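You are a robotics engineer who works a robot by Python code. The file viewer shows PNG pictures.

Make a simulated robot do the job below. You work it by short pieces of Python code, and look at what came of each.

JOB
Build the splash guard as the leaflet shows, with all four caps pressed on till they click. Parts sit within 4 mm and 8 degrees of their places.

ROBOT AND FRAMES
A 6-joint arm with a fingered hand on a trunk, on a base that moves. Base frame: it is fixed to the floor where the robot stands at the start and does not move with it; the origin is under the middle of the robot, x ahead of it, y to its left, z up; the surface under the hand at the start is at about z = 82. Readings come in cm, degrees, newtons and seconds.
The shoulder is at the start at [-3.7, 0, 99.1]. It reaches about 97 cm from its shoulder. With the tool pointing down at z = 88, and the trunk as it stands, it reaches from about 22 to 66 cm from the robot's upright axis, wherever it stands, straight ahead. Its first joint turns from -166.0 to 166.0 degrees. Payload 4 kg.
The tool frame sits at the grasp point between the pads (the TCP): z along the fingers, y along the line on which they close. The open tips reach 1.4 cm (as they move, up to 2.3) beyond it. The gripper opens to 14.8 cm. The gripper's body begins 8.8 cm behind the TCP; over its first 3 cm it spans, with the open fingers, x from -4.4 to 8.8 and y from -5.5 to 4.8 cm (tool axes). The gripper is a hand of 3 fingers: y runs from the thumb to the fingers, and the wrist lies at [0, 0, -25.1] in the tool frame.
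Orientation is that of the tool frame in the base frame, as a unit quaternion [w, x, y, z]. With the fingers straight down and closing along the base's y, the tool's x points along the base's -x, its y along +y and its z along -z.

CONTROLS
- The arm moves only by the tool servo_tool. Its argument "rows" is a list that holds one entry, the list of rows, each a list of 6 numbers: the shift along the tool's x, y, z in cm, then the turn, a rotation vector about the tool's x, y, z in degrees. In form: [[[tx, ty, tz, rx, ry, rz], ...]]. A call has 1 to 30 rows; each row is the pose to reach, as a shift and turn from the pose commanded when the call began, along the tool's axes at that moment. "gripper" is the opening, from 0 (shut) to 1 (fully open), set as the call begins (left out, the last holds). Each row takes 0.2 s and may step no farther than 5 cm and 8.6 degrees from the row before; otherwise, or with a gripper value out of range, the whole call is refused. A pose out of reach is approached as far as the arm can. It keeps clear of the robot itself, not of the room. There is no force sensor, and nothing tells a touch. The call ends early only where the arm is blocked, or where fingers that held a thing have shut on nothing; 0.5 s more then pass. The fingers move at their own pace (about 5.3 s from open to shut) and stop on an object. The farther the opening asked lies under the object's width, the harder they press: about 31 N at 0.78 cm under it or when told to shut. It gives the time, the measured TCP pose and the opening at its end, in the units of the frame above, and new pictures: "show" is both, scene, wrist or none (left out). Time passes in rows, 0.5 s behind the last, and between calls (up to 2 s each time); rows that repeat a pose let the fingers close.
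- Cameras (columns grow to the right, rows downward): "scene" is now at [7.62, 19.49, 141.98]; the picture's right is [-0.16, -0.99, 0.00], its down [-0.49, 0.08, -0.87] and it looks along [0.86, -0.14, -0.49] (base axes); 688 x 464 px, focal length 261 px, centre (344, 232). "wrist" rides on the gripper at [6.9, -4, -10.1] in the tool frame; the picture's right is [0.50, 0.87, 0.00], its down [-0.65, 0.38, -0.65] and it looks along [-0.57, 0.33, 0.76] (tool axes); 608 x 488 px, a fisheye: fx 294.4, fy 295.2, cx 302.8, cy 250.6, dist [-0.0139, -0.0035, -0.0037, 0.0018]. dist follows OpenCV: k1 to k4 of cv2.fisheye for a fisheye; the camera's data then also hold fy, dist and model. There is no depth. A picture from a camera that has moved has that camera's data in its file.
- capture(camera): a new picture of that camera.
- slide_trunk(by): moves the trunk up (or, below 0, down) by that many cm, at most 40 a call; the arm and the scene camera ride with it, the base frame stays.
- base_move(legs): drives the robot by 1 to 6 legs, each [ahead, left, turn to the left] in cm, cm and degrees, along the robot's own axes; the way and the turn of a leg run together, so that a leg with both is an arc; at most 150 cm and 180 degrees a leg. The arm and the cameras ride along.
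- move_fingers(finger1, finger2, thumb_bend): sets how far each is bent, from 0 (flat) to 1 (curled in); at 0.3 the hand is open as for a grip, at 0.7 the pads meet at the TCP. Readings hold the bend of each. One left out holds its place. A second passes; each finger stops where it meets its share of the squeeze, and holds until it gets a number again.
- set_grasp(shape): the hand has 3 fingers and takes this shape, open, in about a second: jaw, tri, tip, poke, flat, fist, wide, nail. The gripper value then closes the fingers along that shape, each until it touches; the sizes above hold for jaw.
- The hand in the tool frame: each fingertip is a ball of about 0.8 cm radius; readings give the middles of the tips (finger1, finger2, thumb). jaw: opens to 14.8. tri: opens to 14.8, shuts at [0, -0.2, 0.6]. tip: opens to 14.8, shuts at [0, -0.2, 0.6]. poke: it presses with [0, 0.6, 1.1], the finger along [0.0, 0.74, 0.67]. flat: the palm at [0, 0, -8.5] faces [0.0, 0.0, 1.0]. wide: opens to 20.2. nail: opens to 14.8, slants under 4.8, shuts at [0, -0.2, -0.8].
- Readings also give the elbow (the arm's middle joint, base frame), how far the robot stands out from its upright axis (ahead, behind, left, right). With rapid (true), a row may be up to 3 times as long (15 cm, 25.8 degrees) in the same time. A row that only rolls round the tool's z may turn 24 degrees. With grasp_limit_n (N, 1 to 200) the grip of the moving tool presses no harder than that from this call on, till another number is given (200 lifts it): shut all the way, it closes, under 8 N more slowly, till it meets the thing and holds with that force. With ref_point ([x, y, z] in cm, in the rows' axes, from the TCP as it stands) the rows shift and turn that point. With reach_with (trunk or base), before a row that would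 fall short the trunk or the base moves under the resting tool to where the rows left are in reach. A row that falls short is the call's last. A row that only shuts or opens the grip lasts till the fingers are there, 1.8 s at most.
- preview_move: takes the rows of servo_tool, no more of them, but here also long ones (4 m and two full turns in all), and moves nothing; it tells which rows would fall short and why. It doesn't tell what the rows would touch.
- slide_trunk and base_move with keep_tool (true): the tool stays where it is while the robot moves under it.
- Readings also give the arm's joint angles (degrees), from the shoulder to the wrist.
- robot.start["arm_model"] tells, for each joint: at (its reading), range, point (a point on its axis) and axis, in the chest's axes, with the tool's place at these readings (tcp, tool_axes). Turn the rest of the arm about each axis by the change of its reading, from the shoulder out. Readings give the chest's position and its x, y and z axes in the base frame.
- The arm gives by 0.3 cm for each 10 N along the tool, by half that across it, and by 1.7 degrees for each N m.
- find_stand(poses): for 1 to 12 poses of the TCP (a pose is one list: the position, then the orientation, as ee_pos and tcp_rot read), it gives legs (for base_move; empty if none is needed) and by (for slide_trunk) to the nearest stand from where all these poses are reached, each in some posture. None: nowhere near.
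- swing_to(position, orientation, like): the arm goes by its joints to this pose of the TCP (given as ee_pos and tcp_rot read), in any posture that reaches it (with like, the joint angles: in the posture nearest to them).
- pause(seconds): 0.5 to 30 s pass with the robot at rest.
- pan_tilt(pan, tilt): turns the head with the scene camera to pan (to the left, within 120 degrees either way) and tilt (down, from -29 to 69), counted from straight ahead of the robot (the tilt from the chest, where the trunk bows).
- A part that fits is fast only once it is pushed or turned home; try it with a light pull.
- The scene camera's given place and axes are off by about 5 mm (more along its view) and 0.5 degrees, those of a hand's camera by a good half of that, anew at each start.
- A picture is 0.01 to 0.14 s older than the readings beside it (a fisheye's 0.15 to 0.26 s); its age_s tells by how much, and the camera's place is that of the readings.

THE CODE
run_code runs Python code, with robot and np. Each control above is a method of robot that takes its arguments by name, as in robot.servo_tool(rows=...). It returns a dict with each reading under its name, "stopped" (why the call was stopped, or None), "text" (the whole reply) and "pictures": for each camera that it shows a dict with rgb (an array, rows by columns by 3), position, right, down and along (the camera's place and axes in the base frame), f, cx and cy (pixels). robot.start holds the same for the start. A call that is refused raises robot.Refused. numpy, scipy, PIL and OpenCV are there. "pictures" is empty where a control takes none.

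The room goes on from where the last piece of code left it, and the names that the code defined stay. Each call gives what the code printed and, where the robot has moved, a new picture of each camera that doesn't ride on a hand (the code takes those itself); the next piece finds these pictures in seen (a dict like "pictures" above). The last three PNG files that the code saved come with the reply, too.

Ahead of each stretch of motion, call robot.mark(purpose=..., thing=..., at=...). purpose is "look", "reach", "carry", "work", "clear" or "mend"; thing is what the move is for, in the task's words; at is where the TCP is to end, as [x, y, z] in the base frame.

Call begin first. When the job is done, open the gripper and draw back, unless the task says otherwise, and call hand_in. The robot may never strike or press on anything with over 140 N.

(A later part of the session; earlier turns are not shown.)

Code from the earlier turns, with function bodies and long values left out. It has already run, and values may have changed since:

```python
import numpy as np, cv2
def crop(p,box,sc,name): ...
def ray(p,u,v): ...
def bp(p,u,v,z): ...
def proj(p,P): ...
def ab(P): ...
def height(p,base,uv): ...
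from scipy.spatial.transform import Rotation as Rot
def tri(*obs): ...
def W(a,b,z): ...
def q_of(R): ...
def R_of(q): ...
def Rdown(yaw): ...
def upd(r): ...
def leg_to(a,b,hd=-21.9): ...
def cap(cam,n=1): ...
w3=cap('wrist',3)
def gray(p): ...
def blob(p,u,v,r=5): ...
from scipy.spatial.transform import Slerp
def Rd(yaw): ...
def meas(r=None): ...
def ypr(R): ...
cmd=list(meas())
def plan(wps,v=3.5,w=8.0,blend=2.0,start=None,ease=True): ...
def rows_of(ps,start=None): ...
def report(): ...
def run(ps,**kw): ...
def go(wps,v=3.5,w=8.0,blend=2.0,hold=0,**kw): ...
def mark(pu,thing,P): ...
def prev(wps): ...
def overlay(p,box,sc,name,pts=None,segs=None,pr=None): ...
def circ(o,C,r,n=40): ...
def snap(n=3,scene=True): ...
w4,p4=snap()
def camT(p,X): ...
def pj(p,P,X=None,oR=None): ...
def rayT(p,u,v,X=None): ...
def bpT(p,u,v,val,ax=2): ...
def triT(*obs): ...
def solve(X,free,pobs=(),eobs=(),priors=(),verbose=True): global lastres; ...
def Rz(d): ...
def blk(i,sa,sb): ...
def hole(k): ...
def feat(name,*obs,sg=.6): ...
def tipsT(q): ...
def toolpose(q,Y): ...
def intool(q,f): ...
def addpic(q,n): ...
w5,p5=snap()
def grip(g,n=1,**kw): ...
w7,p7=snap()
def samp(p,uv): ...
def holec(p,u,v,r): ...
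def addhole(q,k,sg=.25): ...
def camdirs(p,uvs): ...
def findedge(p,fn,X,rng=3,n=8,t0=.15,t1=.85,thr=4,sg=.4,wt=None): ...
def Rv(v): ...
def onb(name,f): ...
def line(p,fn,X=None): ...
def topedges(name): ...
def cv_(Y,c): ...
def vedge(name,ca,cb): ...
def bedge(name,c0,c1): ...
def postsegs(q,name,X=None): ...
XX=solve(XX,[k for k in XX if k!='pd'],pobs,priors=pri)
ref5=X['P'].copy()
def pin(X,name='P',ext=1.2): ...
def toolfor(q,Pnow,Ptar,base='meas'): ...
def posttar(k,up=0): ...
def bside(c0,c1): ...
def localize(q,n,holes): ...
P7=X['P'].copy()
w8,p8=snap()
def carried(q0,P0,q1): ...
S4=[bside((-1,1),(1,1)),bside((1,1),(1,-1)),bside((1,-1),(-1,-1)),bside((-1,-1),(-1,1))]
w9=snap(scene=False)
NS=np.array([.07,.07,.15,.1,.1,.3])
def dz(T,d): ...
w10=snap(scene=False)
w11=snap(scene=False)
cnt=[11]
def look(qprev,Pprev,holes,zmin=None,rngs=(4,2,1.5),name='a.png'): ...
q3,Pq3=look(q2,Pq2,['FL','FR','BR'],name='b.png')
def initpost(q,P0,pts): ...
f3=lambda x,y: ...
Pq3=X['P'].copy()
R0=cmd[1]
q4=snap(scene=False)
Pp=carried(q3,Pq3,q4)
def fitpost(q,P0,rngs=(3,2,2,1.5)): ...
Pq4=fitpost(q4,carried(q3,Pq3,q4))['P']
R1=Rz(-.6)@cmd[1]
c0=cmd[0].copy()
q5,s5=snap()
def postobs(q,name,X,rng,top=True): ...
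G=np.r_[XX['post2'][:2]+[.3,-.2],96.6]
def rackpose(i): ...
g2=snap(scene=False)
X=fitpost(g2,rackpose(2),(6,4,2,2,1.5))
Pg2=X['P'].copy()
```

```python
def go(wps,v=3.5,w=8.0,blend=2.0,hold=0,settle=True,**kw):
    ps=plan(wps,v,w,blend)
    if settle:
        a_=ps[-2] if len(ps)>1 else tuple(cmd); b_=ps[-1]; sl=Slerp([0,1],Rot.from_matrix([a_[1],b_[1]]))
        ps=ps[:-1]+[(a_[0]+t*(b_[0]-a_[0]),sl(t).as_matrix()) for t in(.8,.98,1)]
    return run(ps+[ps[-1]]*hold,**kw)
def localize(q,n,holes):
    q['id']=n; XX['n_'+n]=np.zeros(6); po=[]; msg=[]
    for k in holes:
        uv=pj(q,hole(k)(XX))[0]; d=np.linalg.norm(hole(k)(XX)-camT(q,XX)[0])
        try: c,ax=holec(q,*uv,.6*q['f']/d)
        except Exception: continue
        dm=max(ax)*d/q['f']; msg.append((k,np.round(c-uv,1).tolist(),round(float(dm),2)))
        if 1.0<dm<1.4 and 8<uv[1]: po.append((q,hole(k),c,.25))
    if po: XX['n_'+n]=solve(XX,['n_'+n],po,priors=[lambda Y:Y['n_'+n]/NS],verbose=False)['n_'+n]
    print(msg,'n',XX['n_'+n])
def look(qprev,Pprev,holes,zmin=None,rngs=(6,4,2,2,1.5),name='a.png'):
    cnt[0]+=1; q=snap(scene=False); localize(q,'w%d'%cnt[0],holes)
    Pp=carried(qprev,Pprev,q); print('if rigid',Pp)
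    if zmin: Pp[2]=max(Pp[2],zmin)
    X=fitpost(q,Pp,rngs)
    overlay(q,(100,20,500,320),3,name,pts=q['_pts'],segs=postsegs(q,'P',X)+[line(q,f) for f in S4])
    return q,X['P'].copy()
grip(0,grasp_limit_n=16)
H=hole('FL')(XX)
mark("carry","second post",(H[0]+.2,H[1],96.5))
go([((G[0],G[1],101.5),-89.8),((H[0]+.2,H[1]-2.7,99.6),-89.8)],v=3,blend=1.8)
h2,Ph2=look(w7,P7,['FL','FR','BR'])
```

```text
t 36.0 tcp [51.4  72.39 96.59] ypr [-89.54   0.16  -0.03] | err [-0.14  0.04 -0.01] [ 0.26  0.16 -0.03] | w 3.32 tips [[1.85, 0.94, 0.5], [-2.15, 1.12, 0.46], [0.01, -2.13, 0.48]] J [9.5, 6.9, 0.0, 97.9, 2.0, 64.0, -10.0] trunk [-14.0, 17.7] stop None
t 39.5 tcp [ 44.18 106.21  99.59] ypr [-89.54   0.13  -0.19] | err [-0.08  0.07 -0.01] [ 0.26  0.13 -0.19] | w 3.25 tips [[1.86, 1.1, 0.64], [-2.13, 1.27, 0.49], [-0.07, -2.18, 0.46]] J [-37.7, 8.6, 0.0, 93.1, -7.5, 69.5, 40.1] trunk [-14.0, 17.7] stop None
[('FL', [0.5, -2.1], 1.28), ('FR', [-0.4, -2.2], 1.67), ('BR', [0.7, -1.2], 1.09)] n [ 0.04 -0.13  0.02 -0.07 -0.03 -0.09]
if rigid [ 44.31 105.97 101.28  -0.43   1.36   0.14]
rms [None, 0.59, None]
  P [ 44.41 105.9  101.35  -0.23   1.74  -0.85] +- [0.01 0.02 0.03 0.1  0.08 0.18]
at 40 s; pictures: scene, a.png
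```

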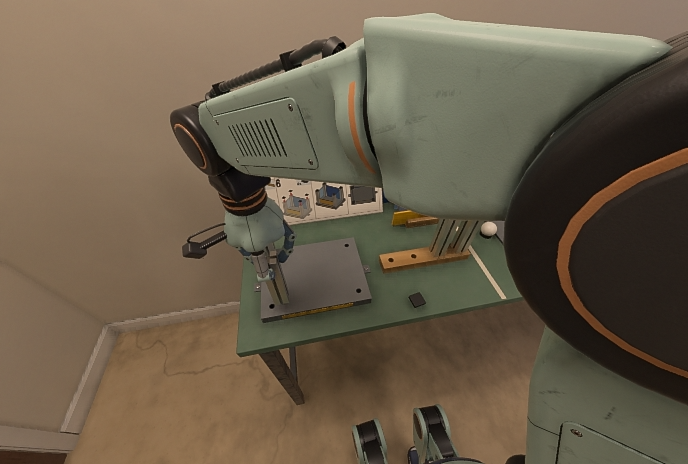

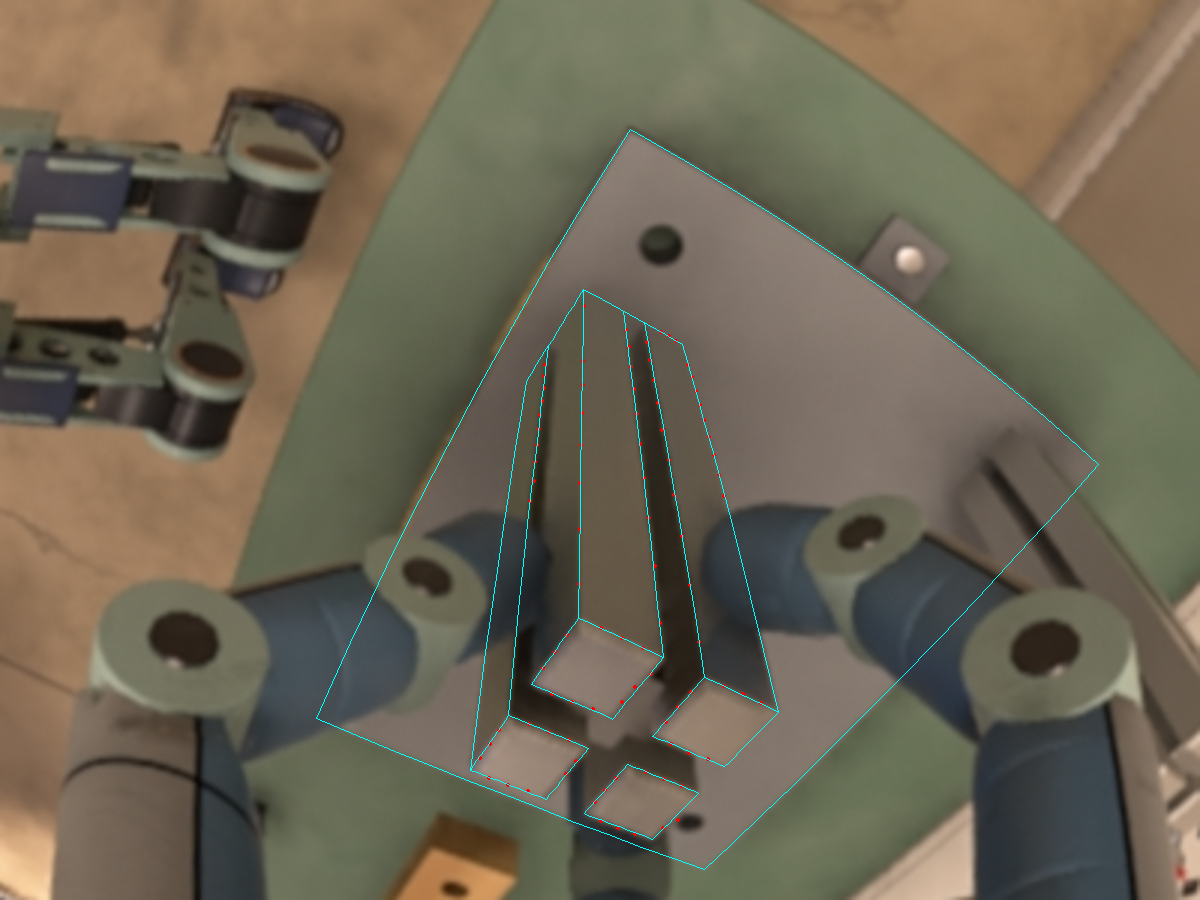

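```python
def plateobs(q,X,rng=2.5):
    E=[]
    for f in S4:
        q['_pts']=[]; e=findedge(q,f,X,rng,40,.02,.98,thr=6,sg=.6,wt=np.array([.7,0,.7])*PS)
        if not e: continue
        keep=[]; c=pj(q,X['base'][:3],X)[0]; l=line(q,f,X)
        for i,uv in enumerate(q['_pts']):
            j=min(np.argmin(np.linalg.norm(l-uv,axis=1)),10); t=l[j+1]-l[j]; n=t[::-1]*[1,-1]/np.linalg.norm(t)*PS
            a_=samp(q,uv+4*n[None])[0]; b_=samp(q,uv-10*n[None])[0]
            if a_[0]>a_[1]+5 and a_[2]>.88*a_[1] and b_[1]>b_[0]+2 and b_[1]>b_[2]+10: keep.append(i)
        if keep: E.append((q,f,e[2][keep],.6))
    return E
PS=1; n1=sum(len(e[2]) for e in plateobs(w7,XX)); PS=-1; n2=sum(len(e[2]) for e in plateobs(w7,XX)); PS=1 if n1>n2 else -1; print(n1,n2)
XX['be']=np.array([9.5,12.5,9.5,12.5])
def bside(c0,c1): return lambda Y: Y['base'][:3]+np.array([[c[0]*Y['be'][0 if c[0]>0 else 2],c[1]*Y['be'][1 if c[1]>0 else 3],0] for c in(c0,c1)])@Rz(Y['base'][3]).T
S4=[bside((-1,1),(1,1)),bside((1,1),(1,-1)),bside((1,-1),(-1,-1)),bside((-1,-1),(-1,1))]
for q in (w4,w5,w7,h2,w10):
    print(q['id'],solve(XX,['be'],eobs=plateobs(q,XX),priors=[lambda Y:(Y['be']-[9.5,12.5,9.5,12.5])/.3],verbose=False)['be'])
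XX['be']=solve(XX,['be'],eobs=sum([plateobs(q,XX) for q in(w4,w5,w7,h2,w10)],[]),verbose=False)['be']; print(XX['be'])
def localize(q,n,holes):
    q['id']=n; XX['n_'+n]=np.zeros(6); po=[]; msg=[]
    for k in holes:
        uv=pj(q,hole(k)(XX))[0]; d=np.linalg.norm(hole(k)(XX)-camT(q,XX)[0])
        try: c,ax=holec(q,*uv,.6*q['f']/d)
        except Exception: continue
        dm=max(ax)*d/q['f']; msg.append((k,np.round(c-uv,1).tolist(),round(float(dm),2)))
        if 1.0<dm<1.4 and 8<uv[1]: po.append((q,hole(k),c,.25))
    for rng in(4,2):
        eo=plateobs(q,XX,rng)
        if po or eo: XX['n_'+n]=solve(XX,['n_'+n],po,eo,priors=[lambda Y:Y['n_'+n]/NS],verbose=False)['n_'+n]
    print(msg,[len(e[2]) for e in eo],'n',XX['n_'+n])
def pinerr(P,k): return pin(dict(XX,P=P))-hole(k)(XX)
T=toolfor(h2,Ph2,posttar('FL',2.1),'cmd')
go([(T[0]+[0,0,.5],T[1]),T],v=1.5,blend=.5)
i2,Pi2=look(h2,Ph2,['FR','BR']); print(pinerr(Pi2,'FL'))
```

```text
0 88
w4 [ 9.51 12.5   9.42 12.52]
w5 [ 9.51 12.5   9.5  12.49]
w7 [ 9.49 12.47  9.49 12.5 ]
w18 [ 9.51 12.49  9.57 12.47]
w10 [ 9.47 12.49  9.47 12.46]
[ 9.5  12.49  9.49 12.5 ]
t 41.0 tcp [ 43.9  109.04  98.65] ypr [-88.46  -1.78   0.2 ] | err [-0.05 -0.05  0.05] [ 0.2  -0.04 -0.05] | w 3.25 tips [[1.86, 1.1, 0.64], [-2.13, 1.27, 0.49], [-0.07, -2.18, 0.46]] J [-41.2, 10.3, 0.0, 93.0, -9.3, 66.7, 43.3] trunk [-14.0, 17.7] stop None
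[('FR', [-0.5, 0.3], 1.12), ('BR', [-0.8, -0.8], 2.26)] [27, 26, 21, 10] n [ 0.04  0.03 -0.04  0.02 -0.   -0.02]
if rigid [ 43.88 109.1  100.36   0.31  -0.22   0.28]
rms [None, 0.5, None]
  P [ 43.89 109.12 100.37  -0.05  -0.21   0.59] +- [0.01 0.02 0.03 0.13 0.1  0.19]
[-0.12  0.26  0.93]
at 41 s; pictures: scene, a.png
```

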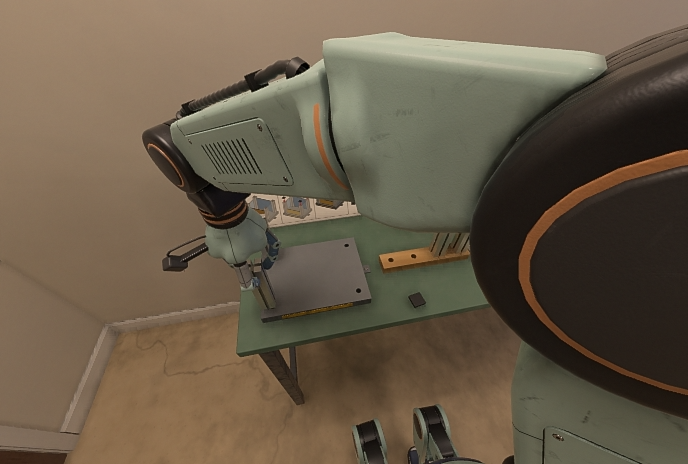

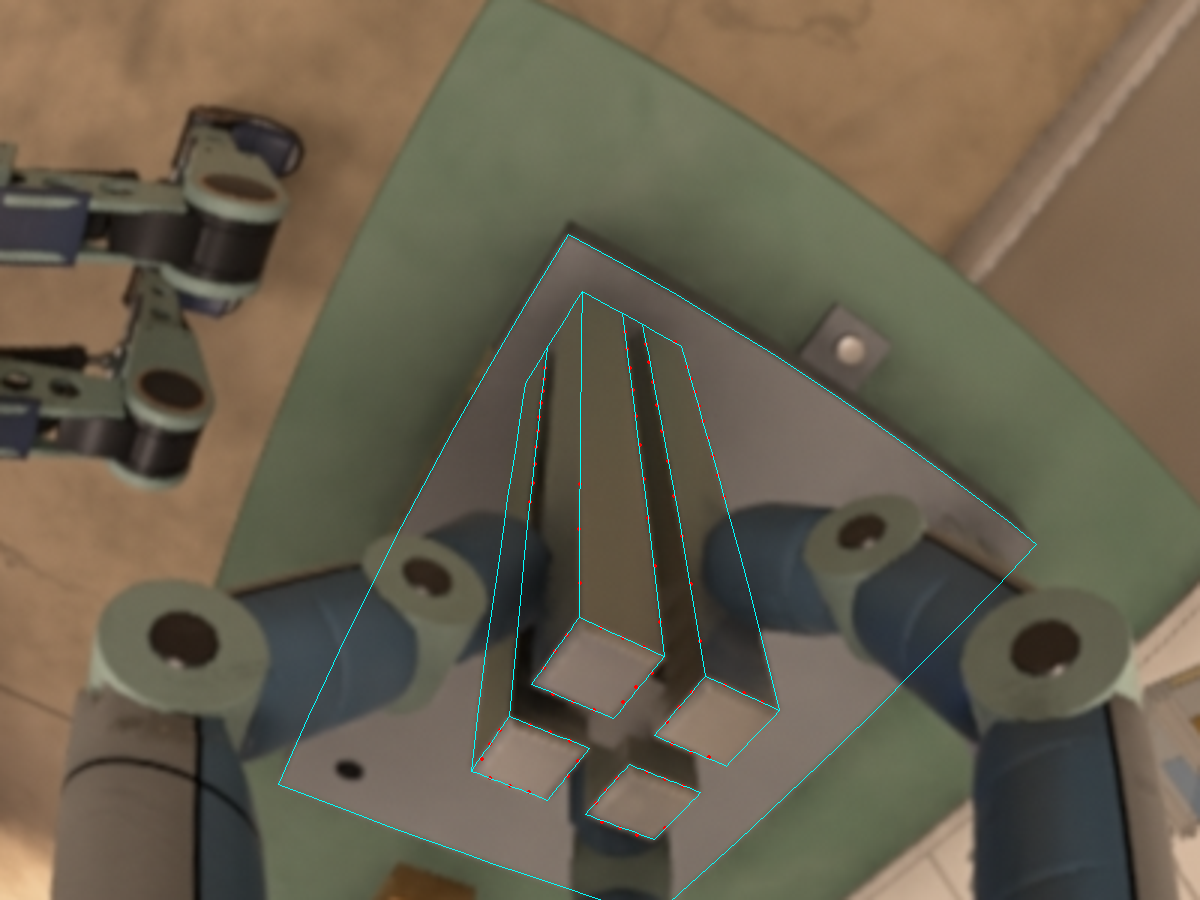

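```python
def insert(q,P,k,thing,holes):
    T0=toolfor(q,P,posttar(k,1.95),'cmd'); seat=dz(T0,-1.95)
    mark("work",thing,seat[0])
    run([dz(seat,d) for d in(1.95,1.7,1.3,1.0)])
    q2,P2=look(q,P,holes); Pr=carried(q,P,q2); print('pin',pinerr(P2,k))
    ok=abs(P2[2]-Pr[2])<.1 and meas()[0][2]-cmd[0][2]<.25 and P2[2]<posttar(k,1.35)[2]
    if ok: run([dz(seat,d) for d in(.5,.1,-.15)])
    return ok,q2,P2,seat
Pi2[3]=.15
ok,j2,Pj2,seat=insert(i2,Pi2,'FL',"second post",['FR'])
print(ok)
if ok: k2,Pk2=look(j2,Pj2,['FR'],zmin=98.3,name='b.png'); print(pinerr(Pk2,'FL'))
```

```text
t 42.3 tcp [ 43.92 108.76  97.98] ypr [-89.12  -1.72   0.51] | err [-0.19 -0.06  0.51] [-0.15 -0.19  0.42] | w 3.47 tips [[1.89, 0.87, 0.51], [-2.12, 1.0, 0.49], [-0.02, -1.74, 0.23]] J [-40.7, 10.5, 0.0, 93.5, -9.1, 66.0, 43.2] trunk [-14.0, 17.7] stop None
[('FR', [-1.1, -1.7], 1.13)] [31, 26, 20, 7] n [ 0.08  0.03  0.28  0.07 -0.29 -0.05]
if rigid [ 44.01 108.77 100.11   0.29  -0.28   0.06]
rms [None, 0.43, None]
  P [ 44.08 108.71 100.3    1.37   0.39  -0.12] +- [0.01 0.02 0.02 0.12 0.1  0.19]
pin [-0.09  0.23  0.86]
False
at 42 s; pictures: scene, a.png
```

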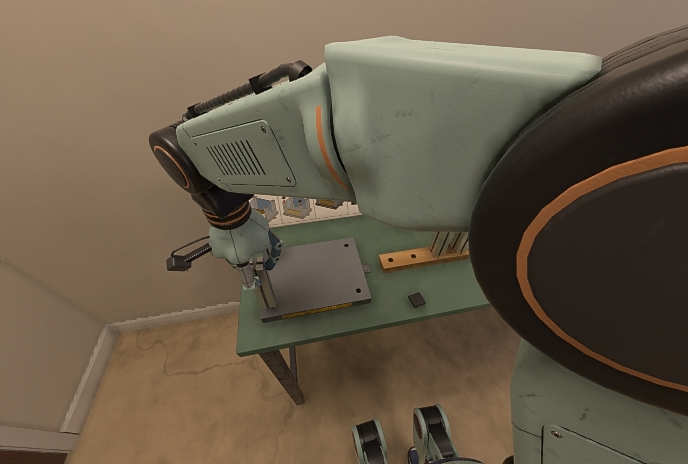

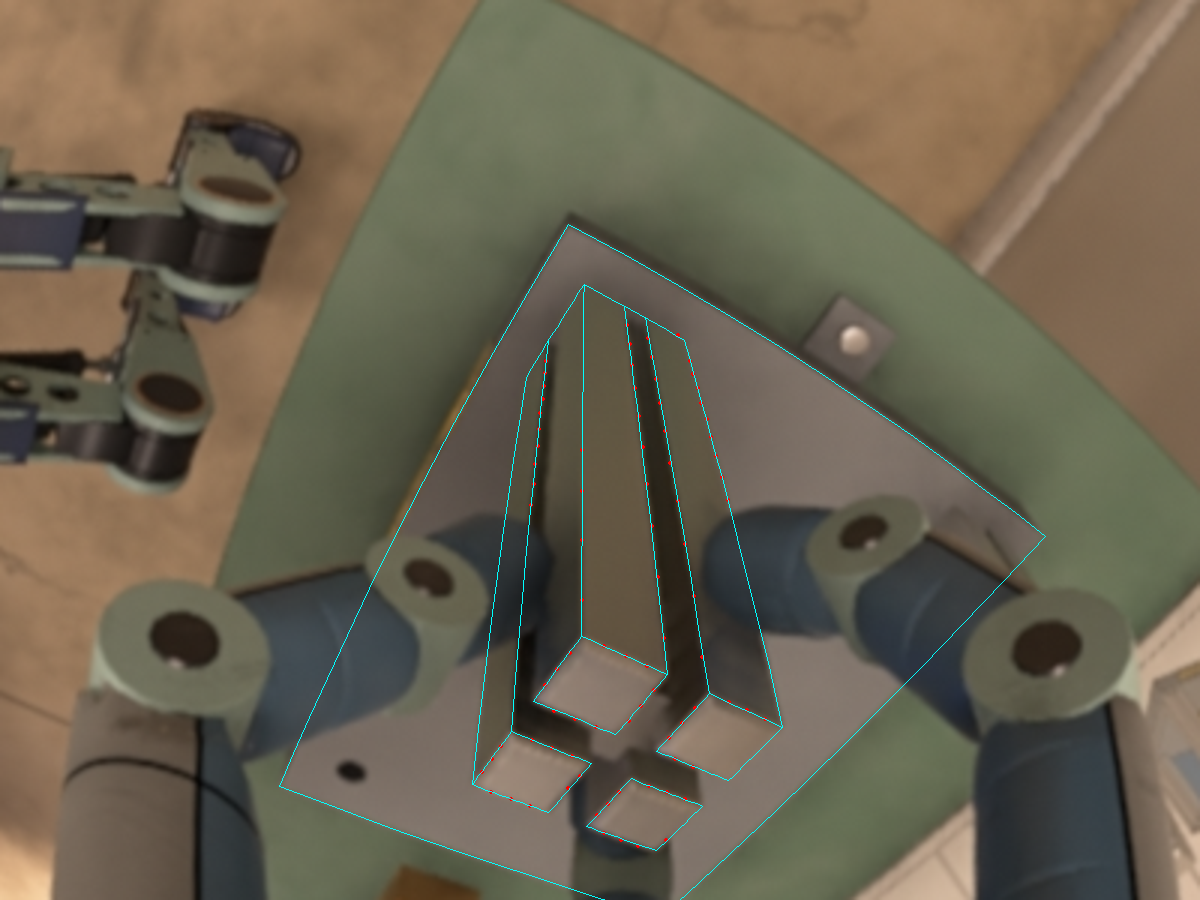

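```python
# pose the post will have once unloaded
o1,R1=camT(j2,XX); o0,R0=camT(i2,XX); dR=R0@R1.T
Pun=np.r_[o0+dR@(Pj2[:3]-o1),np.degrees(Rot.from_matrix(dR@Rv(Pj2[3:])).as_rotvec())]; print(Pun)
T=toolfor(i2,Pun,posttar('FL',2.6),'cmd')
mark("mend","second post",T[0])
run([dz(cmd,.8),dz(cmd,1.35),T,T])
l2,Pl2=look(j2,Pj2,['FR']); print(pinerr(Pl2,'FL'))
```

```text
[ 43.95 109.06 100.57   1.23   0.47   0.41]
t 43.2 tcp [ 43.97 108.79  98.81] ypr [-88.9   -2.29  -1.1 ] | err [-0.1  -0.05 -0.06] [-0.1  -0.08 -0.12] | w 3.25 tips [[1.89, 0.87, 0.51], [-2.12, 1.0, 0.49], [-0.02, -1.76, 0.32]] J [-41.6, 10.5, 0.0, 92.4, -10.6, 67.8, 44.5] trunk [-14.0, 17.7] stop None
[('FR', [1.0, 2.3], 1.7)] [28, 28, 19, 9] n [-0.01  0.07 -0.26  0.48  0.18 -0.1 ]
if rigid [ 43.98 108.84 100.51   0.47   0.31  -0.13]
rms [None, 0.72, None]
  P [ 44.08 108.86 100.68   0.21  -1.88  -0.17] +- [0.01 0.02 0.02 0.1  0.08 0.2 ]
[0.52 0.07 1.24]
at 43 s; pictures: scene, a.png
```

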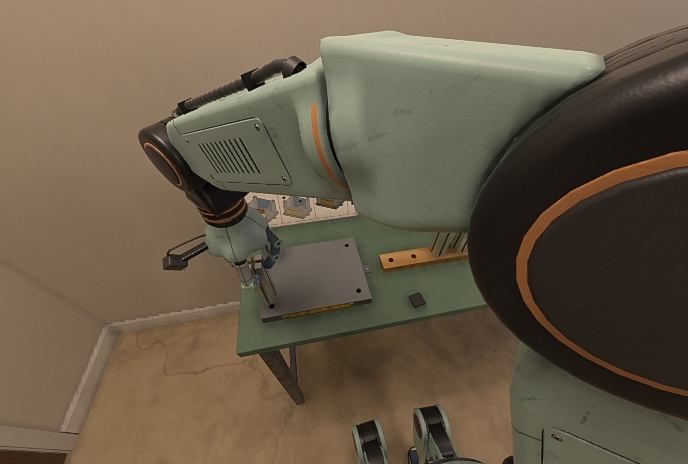

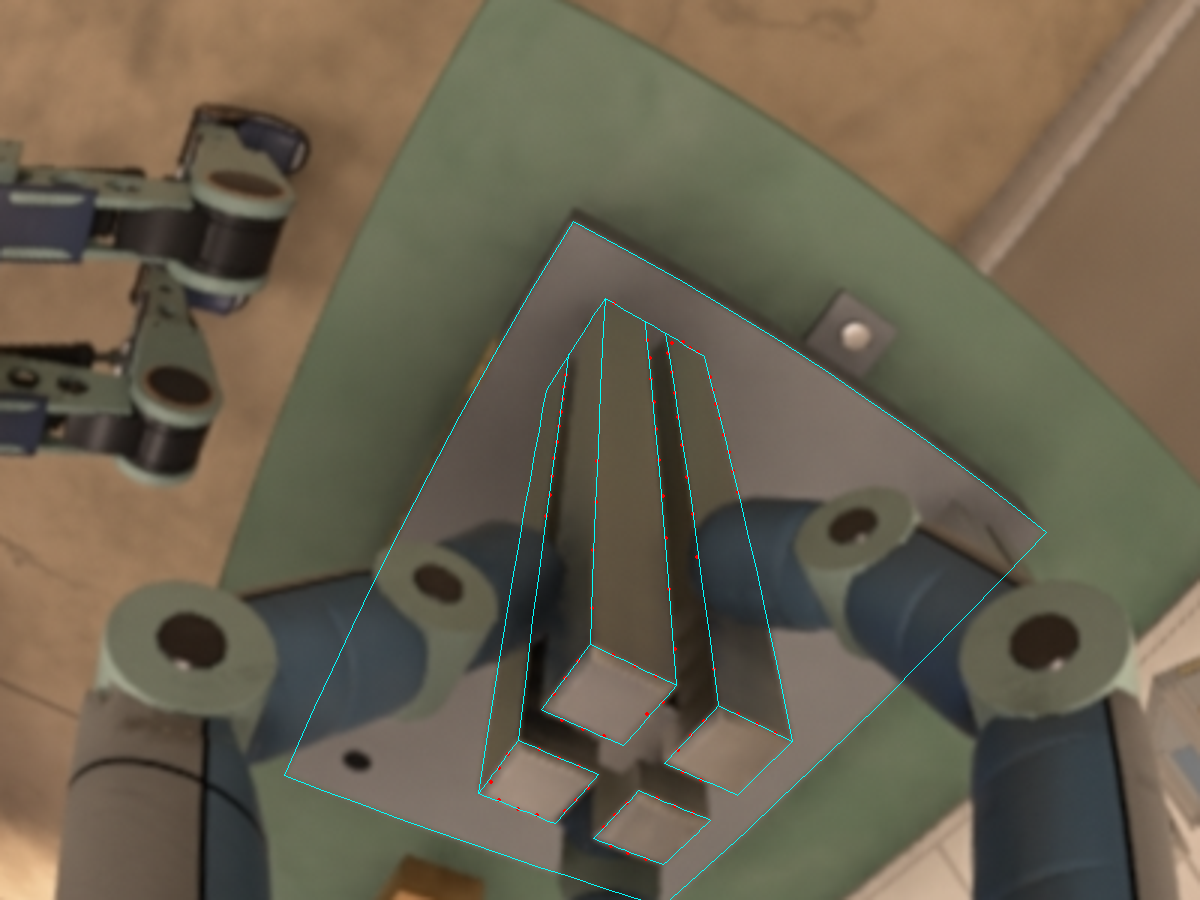

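```python
l2b,Pl2b=look(l2,Pl2,[]); print(pinerr(Pl2b,'FL'), l2b['position']-l2['position'], l2b['age_s'], l2['age_s'])
print(np.abs(l2b['rgb'].astype(float)-l2['rgb']).mean())
def camdev(q):
    o,Rc=camT(q,XX); o0,R0=q['cmd'][0]+q['cmd'][1]@CT[0], q['cmd'][1]@CT[1]
    dR=Rc@R0.T; return np.r_[o-dR@q['cmd'][1]@CT[0]-q['cmd'][0],np.degrees(Rot.from_matrix(dR).as_rotvec())]
qs=[w3,w4,w7,w8,h2,i2]
CT=(np.mean([q['cmd'][1].T@(camT(q,XX)[0]-q['cmd'][0]) for q in qs],0),Rot.from_matrix([q['cmd'][1].T@camT(q,XX)[1] for q in qs]).mean().as_matrix()); print(CT[0])
for q_ in (w3,w4,w5,w7,w8,w9,w10,w11,q4,q5,h2,i2,j2,l2,l2b): print(q_['id'],camdev(q_),q_['st']['joint angles'])
```

```text
[] [30, 28, 20, 9] n [-0.01  0.08 -0.26  0.48  0.19 -0.11]
if rigid [ 44.08 108.86 100.68   0.21  -1.88  -0.18]
rms [None, 0.66, None]
  P [ 44.08 108.86 100.69   0.16  -1.9   -0.15] +- [0.01 0.02 0.02 0.1  0.08 0.2 ]
[0.52 0.06 1.25] [0. 0. 0.] 0.244 0.244
5.588563012295082
[  6.91  -4.13 -10.12]
w3 [ 0.03  0.09 -0.03 -0.05 -0.02 -0.17] [21.0, 17.2, 0.0, 63.9, 4.1, 88.1, -110.8]
w4 [ 0.07  0.05 -0.06  0.12  0.04  0.34] [1.1, 2.7, 0.0, 92.7, 0.2, 73.2, -0.4]
w5 [-0.02  0.01  0.09  0.07  0.12 -0.24] [0.8, 6.2, 0.0, 98.5, 0.2, 64.0, -0.3]
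w7 [-0.14  0.12 -0.03  0.07  0.16 -0.23] [-28.9, 28.0, 0.0, 59.6, -5.5, 82.4, 29.8]
w8 [-0.11 -0.    0.14 -0.03 -0.1   0.  ] [-31.3, 29.2, 0.0, 60.7, -6.8, 78.9, 31.8]
w9 [-0.14  0.08  0.14 -0.04 -0.04  0.05] [-31.4, 29.6, 0.0, 62.1, -6.8, 77.2, 32.5]
w10 [-0.06  0.04  0.74  0.26 -0.24 -0.01] [-31.2, 29.8, 0.0, 63.1, -6.8, 75.7, 32.6]
w11 [-0.01  0.06 -0.09  0.14  0.05 -0.  ] [-31.3, 29.7, 0.0, 62.6, -6.8, 76.5, 32.5]
w16 [ 0.11  0.03  0.03  0.05 -0.18  0.08] [-31.6, 28.4, 0.0, 65.4, -7.0, 74.9, 33.1]
w17 [-0.03  0.13 -0.22  0.16 -0.32 -0.32] [-30.9, 28.6, 0.0, 55.9, -6.1, 85.3, 31.7]
w18 [ 0.12 -0.2  -0.02 -0.22  0.04  0.03] [-37.7, 8.6, 0.0, 93.1, -7.5, 69.5, 40.1]
w19 [-0.04  0.06 -0.01  0.09 -0.19  0.03] [-41.2, 10.3, 0.0, 93.0, -9.3, 66.7, 43.3]
w20 [-0.08  0.    0.85  0.37 -0.47 -0.2 ] [-40.7, 10.5, 0.0, 93.5, -9.1, 66.0, 43.2]
w21 [-0.13  0.08 -0.34  0.55  0.12 -0.38] [-41.6, 10.5, 0.0, 92.4, -10.6, 67.8, 44.5]
w22 [-0.13  0.08 -0.35  0.55  0.13 -0.38] [-41.6, 10.5, 0.0, 92.4, -10.6, 67.8, 44.5]
at 43 s; pictures: a.png
```

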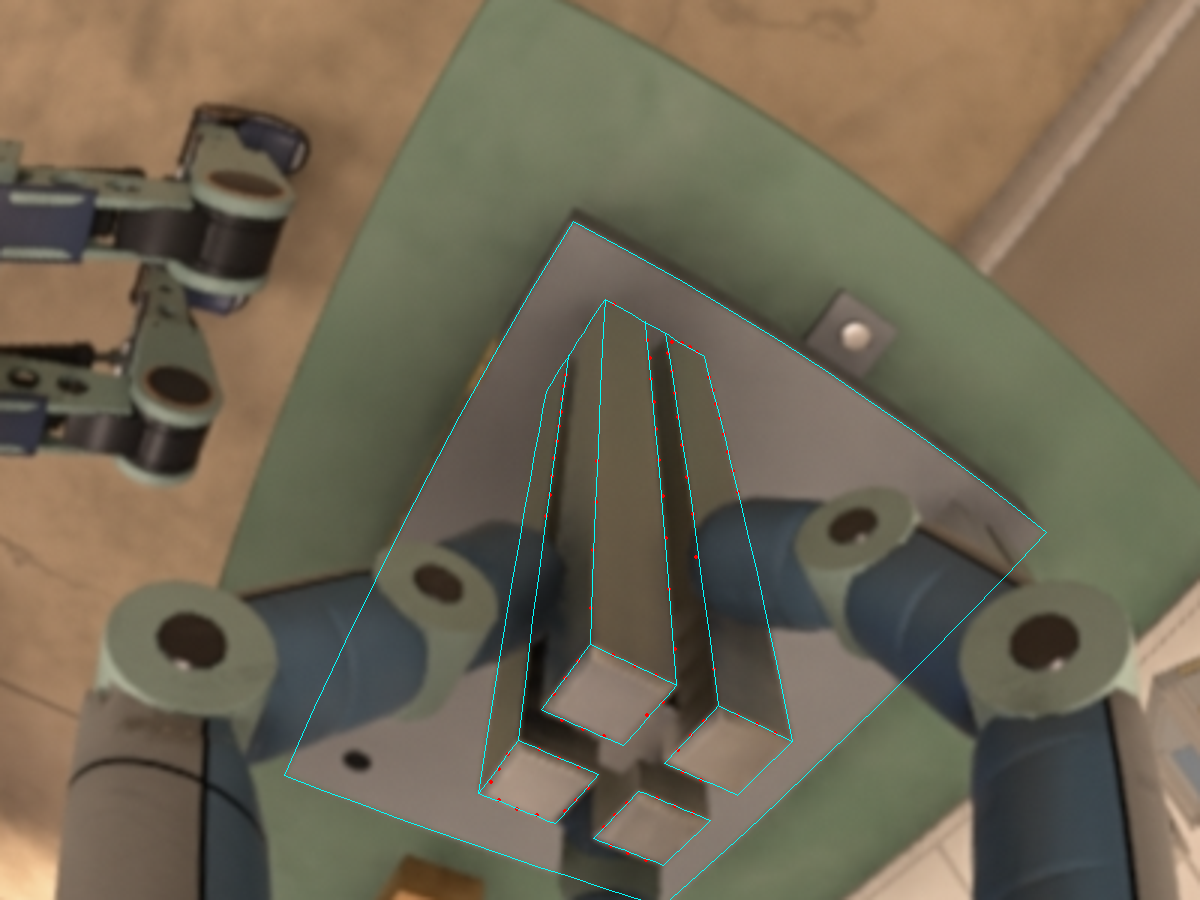

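```python
CT=(np.mean([q['cmd'][1].T@(camT(q,XX)[0]-q['cmd'][0]) for q in (w3,w4,w7,w8,i2)],0),Rot.from_matrix([q['cmd'][1].T@camT(q,XX)[1] for q in (w3,w5,w7,w8,i2)]).mean().as_matrix())
def atcmd(q,P,c=None):
    c=c or q['cmd']; o1,R1=camT(q,XX); o0,R0=c[0]+c[1]@CT[0],c[1]@CT[1]; dR=R0@R1.T
    return np.r_[o0+dR@(P[:3]-o1),np.degrees(Rot.from_matrix(dR@Rv(P[3:6])).as_rotvec())]
print(atcmd(l2,Pl2))
T=toolfor(l2,atcmd(l2,Pl2),posttar('FL',2.5),'cmd')
go([T],hold=1)
m2,Pm2=look(l2,Pl2,[]); print(pinerr(Pm2,'FL'),camdev(m2))
```

```text
[ 44.17 108.83 101.03  -0.3   -2.     0.09]
t 44.3 tcp [ 43.82 108.91  98.65] ypr [-88.46  -0.23  -0.7 ] | err [-0.07  0.05  0.06] [ 0.11 -0.02 -0.02] | w 3.22 tips [[1.86, 1.09, 0.53], [-2.07, 1.07, 0.52], [0.03, -1.64, 0.28]] J [-40.8, 11.3, 0.0, 91.5, -8.7, 68.9, 42.5] trunk [-14.0, 17.7] stop None
[] [29, 28, 18, 5] n [ 0.03  0.1  -0.06  0.12 -0.04  0.01]
if rigid [ 44.14 108.8  100.7    0.03  -0.01   0.41]
rms [None, 0.64, None]
  P [ 44.27 108.8  100.68   0.4    0.95   0.98] +- [0.01 0.02 0.03 0.12 0.09 0.2 ]
[-0.04  0.06  1.23] [ 0.09 -0.04 -0.05  0.03 -0.01  0.13]
at 44 s; pictures: scene, a.png
```

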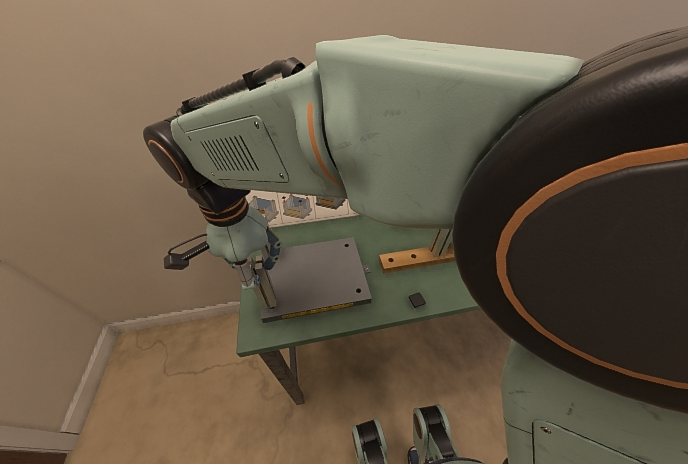

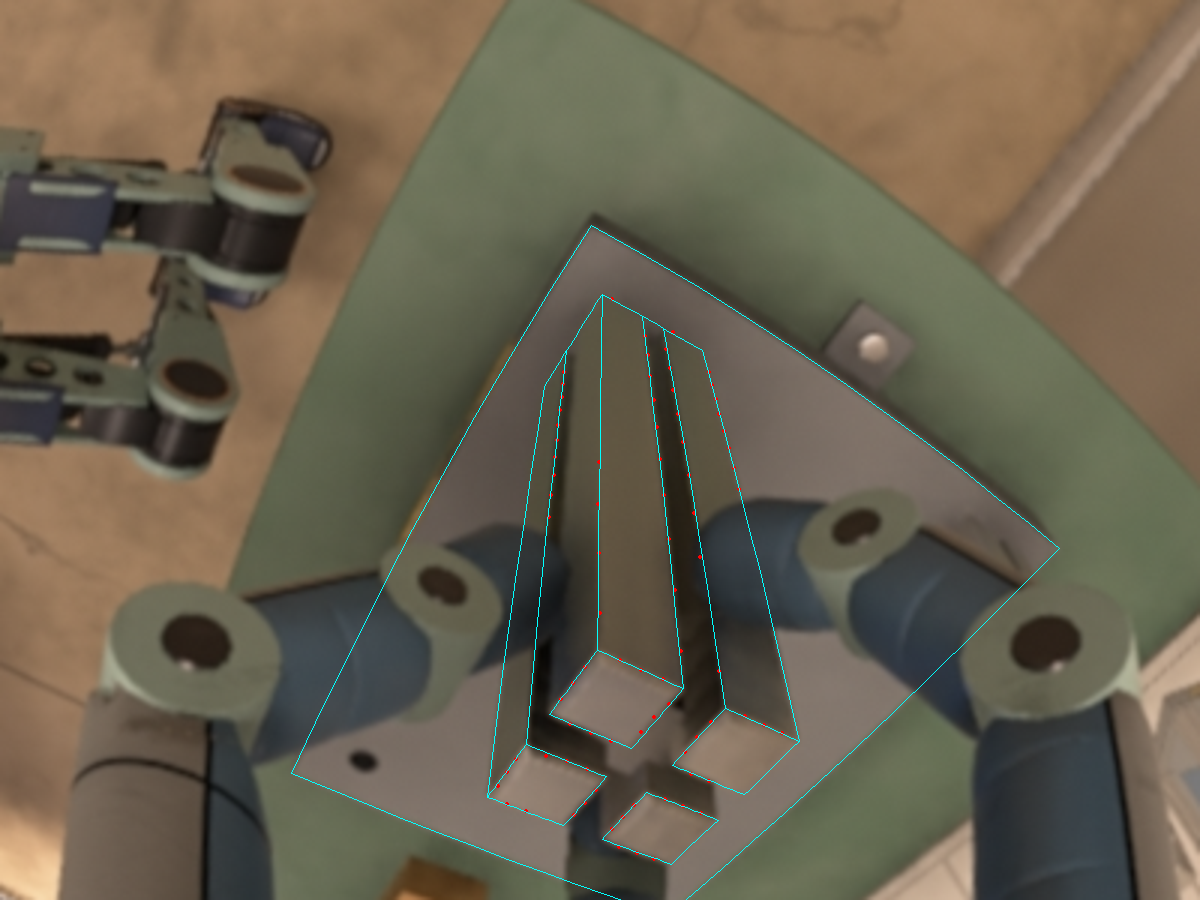

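```python
def pinerr(P,k): return pin(dict(XX,P=P),'P',2.0)-hole(k)(XX)
def insert(q,P,k,thing,holes):
    T0=toolfor(q,P,posttar(k,2.45),'cmd'); seat=dz(T0,-2.45)
    mark("work",thing,seat[0])
    run([dz(seat,d) for d in(2.45,2.3,2.0,1.65,1.45)])
    q2,P2=look(q,P,holes); Pr=carried(q,P,q2); print('pin',pinerr(P2,k))
    ok=abs(P2[2]-Pr[2])<.1 and meas()[0][2]-cmd[0][2]<.25 and P2[2]<posttar(k,1.8)[2]
    if ok: run([dz(seat,d) for d in(.9,.35,0,-.15)])
    return ok,q2,P2,seat
ok,j2,Pj2,seat=insert(m2,Pm2,'FL',"second post",[])
print(ok)
if ok: k2,Pk2=look(j2,Pj2,[],zmin=98.3,name='b.png'); print(pinerr(Pk2,'FL'))
```

```text
t 45.6 tcp [ 43.65 108.9   97.52] ypr [-89.05  -1.34  -0.89] | err [-0.07  0.01 -0.09] [ 0.24 -0.19  0.2 ] | w 3.15 tips [[1.86, 1.09, 0.53], [-2.07, 1.07, 0.52], [0.02, -1.84, 0.33]] J [-41.4, 11.0, 0.0, 93.7, -9.9, 66.6, 44.3] trunk [-14.0, 17.7] stop None
[] [29, 28, 18, 7] n [ 0.01  0.05  0.15  0.02 -0.04 -0.03]
if rigid [ 43.92 108.87  99.87   0.17  -0.14   0.42]
rms [None, 0.58, None]
  P [ 43.9  108.89  99.86  -0.25  -0.64   0.21] +- [0.01 0.02 0.03 0.15 0.11 0.2 ]
pin [ 0.02 -0.02 -0.38]
t 46.9 tcp [ 43.74 108.9   96.03] ypr [-89.05  -1.34  -0.89] | err [0.02 0.01 0.02] [ 0.24 -0.19  0.2 ] | w 3.16 tips [[1.86, 1.09, 0.53], [-2.07, 1.07, 0.52], [0.02, -1.84, 0.33]] J [-41.1, 11.8, 0.0, 95.0, -10.0, 64.4, 44.4] trunk [-14.0, 17.7] stop None
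True
[] [29, 28, 19, 8] n [ 0.04  0.07  0.05  0.07 -0.09 -0.07]
if rigid [ 43.99 108.88  98.29  -0.16  -0.58   0.21]
rms [None, 0.55, None]
  P [ 44.01 108.88  98.32  -0.11  -0.15   0.28] +- [0.01 0.02 0.03 0.11 0.09 0.19]
[-0.    0.01 -1.93]
at 47 s; pictures: scene, a.png, b.png
```

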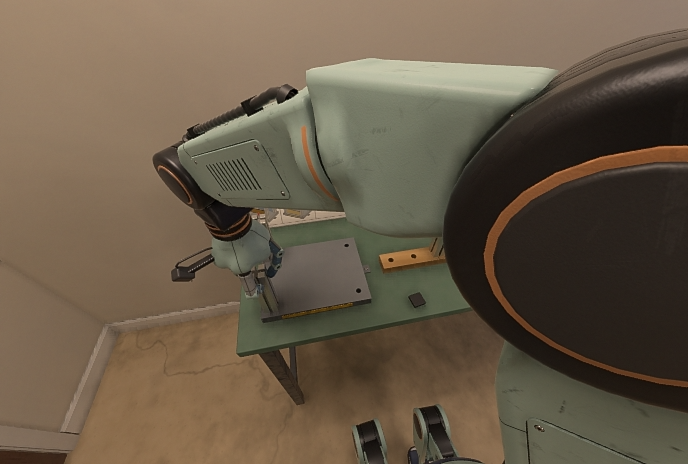

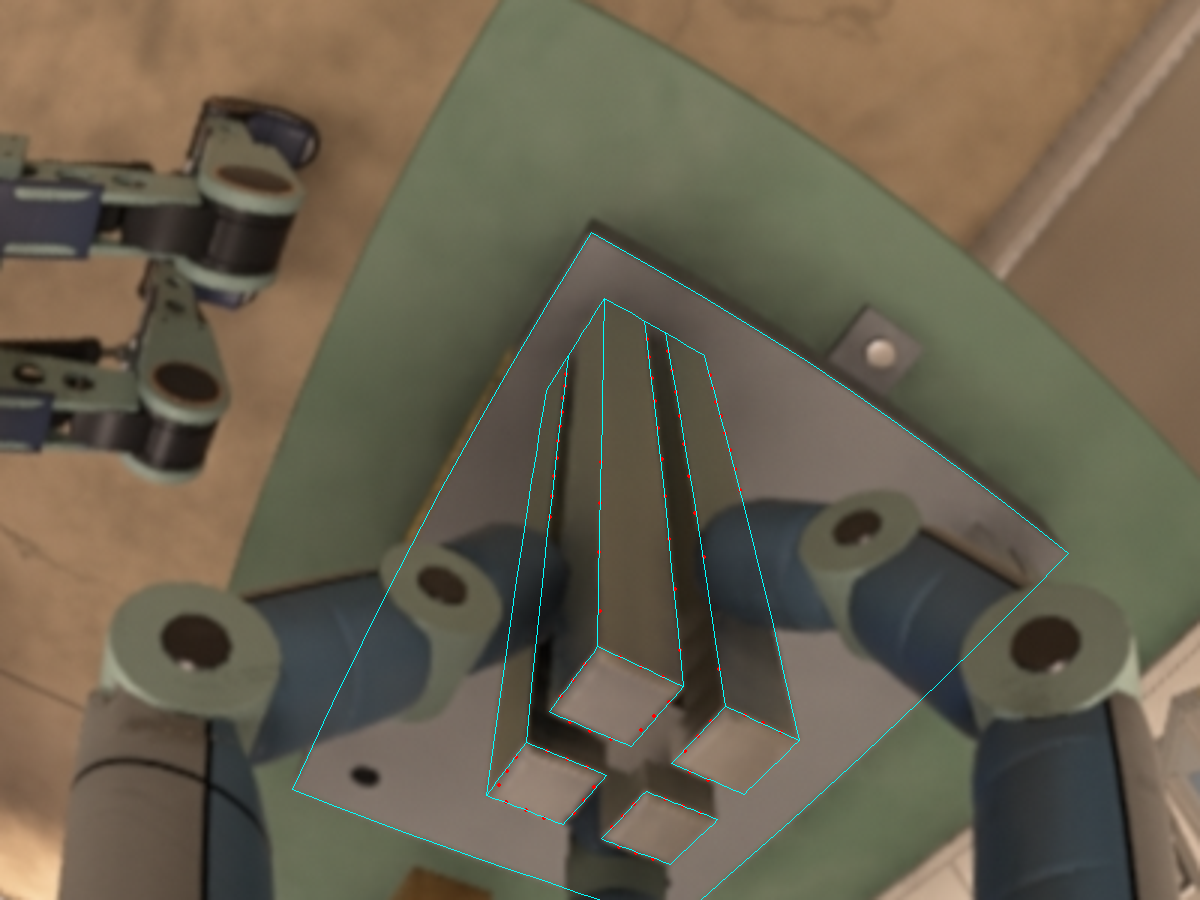

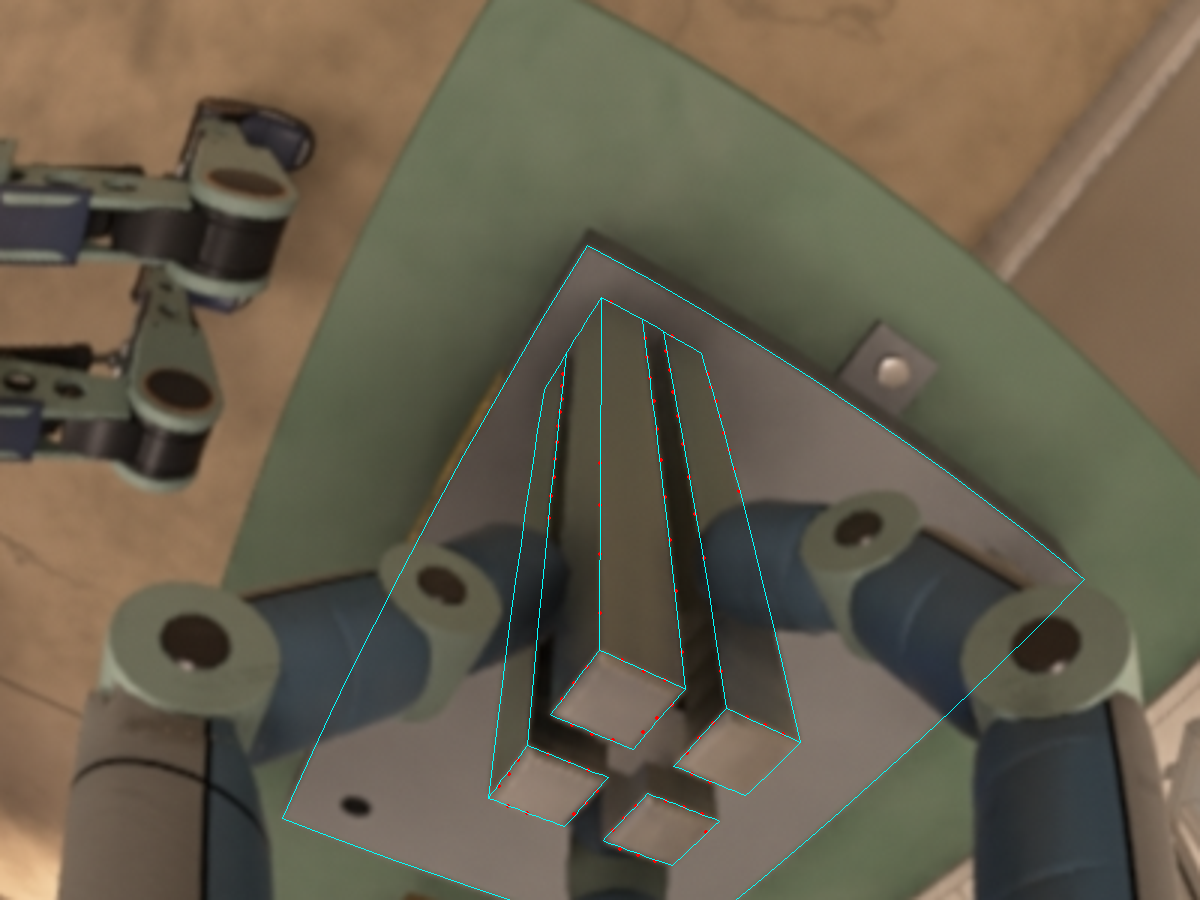

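```python
def nextpost(i,k,prevname,name):
    global G
    c0=cmd[0].copy(); mark("clear",prevname,c0+[0,0,6]); grip(.37)
    G=np.r_[XX['post%d'%i][:2]+[.32,-.1],96.6]
    mark("reach",name,G)
    go([((c0[0]+.3,c0[1],103),-89.8),((G[0],G[1],103),-89.8),(G,-89.8)],v=3.5,blend=2.2)
    g=snap(scene=False); X=fitpost(g,rackpose(i),(6,4,2,2,1.5)); Pg=atcmd(g,X['P']); off=cmd[0]-Pg[:3]; print('off',off)
    overlay(g,(130,70,430,370),3,'b.png',pts=g['_pts'],segs=postsegs(g,'P',X))
    if np.linalg.norm(off[:2]-[.3,-.05])>.25: return None,None
    grip(0,grasp_limit_n=16)
    H=hole(k)(XX); Rt=Rv([0,-1.6,0])@Rd(-89.2)
    mark("carry",name,(H[0],H[1],96.5))
    go([((G[0],G[1],101.5),-89.8),((H[0]+.05,H[1]-1,100.7),Rt),((H[0]+.05,H[1],99.45),Rt)],v=3,blend=1.8,hold=1)
    q,P=look(w7,P7,['FR'] if k=='BR' else []); print('pin',pinerr(P,k),camdev(q)); return q,P
h3,Ph3=nextpost(3,'BR',"second post","third post")
```

```text
t 48.0 tcp [ 43.74 108.95  95.81] ypr [-89.05  -1.34  -0.89] | err [ 0.02  0.05 -0.2 ] [ 0.24 -0.19  0.2 ] | w 5.5 tips [[3.06, 1.77, 0.62], [-3.12, 1.81, 0.54], [0.0, -3.5, 0.6]] J [-41.0, 11.9, 0.0, 95.2, -10.0, 64.2, 44.4] trunk [-14.0, 17.7] stop None
t 52.2 tcp [51.6  66.18 96.71] ypr [-89.96   0.16  -0.03] | err [ 0.02 -0.05  0.11] [-0.16  0.16 -0.03] | w 5.39 tips [[3.06, 1.77, 0.62], [-3.04, 1.76, 0.62], [0.0, -3.5, 0.6]] J [17.5, 9.0, 0.0, 95.2, 3.8, 65.0, -18.2] trunk [-14.0, 17.7] stop None
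rms [None, 0.97, None]
  P [51.38 66.21 98.15  0.   -0.03  0.36] +- [0.01 0.02 0.03 0.11 0.08 0.19]
off [ 0.3  -0.1  -1.52]
t 53.9 tcp [51.59 66.19 96.69] ypr [-90.02   0.19   0.13] | err [ 0.01 -0.04  0.09] [-0.22  0.19  0.13] | w 3.26 tips [[2.14, 1.15, 0.56], [-2.05, 1.11, 0.5], [0.02, -2.08, 0.47]] J [17.5, 9.0, 0.0, 95.2, 3.8, 64.9, -18.2] trunk [-14.0, 17.7] stop None
t 56.8 tcp [58.28 89.08 99.33] ypr [-88.97  -1.53   0.23] | err [ 0.06  0.14 -0.12] [0.23 0.07 0.23] | w 3.21 tips [[2.0, 1.22, 0.45], [-2.05, 1.11, 0.5], [-0.02, -2.08, 0.51]] J [-11.2, 15.7, 0.0, 79.7, -2.4, 71.9, 11.3] trunk [-14.0, 17.7] stop None
[('FR', [-1.0, 1.8], 1.22)] [24, 29, 13] n [ 0.06  0.14  0.14  0.07 -0.05 -0.09]
if rigid [ 58.12  89.06 101.16   0.11  -0.2    0.71]
rms [None, 0.6, None]
  P [ 58.2   89.08 101.25   0.76  -1.23   0.68] +- [0.01 0.02 0.02 0.08 0.07 0.19]
pin [0.37 0.36 1.01] [0.06 0.08 0.   0.29 0.08 0.13]
at 57 s; pictures: scene, b.png, a.png
```

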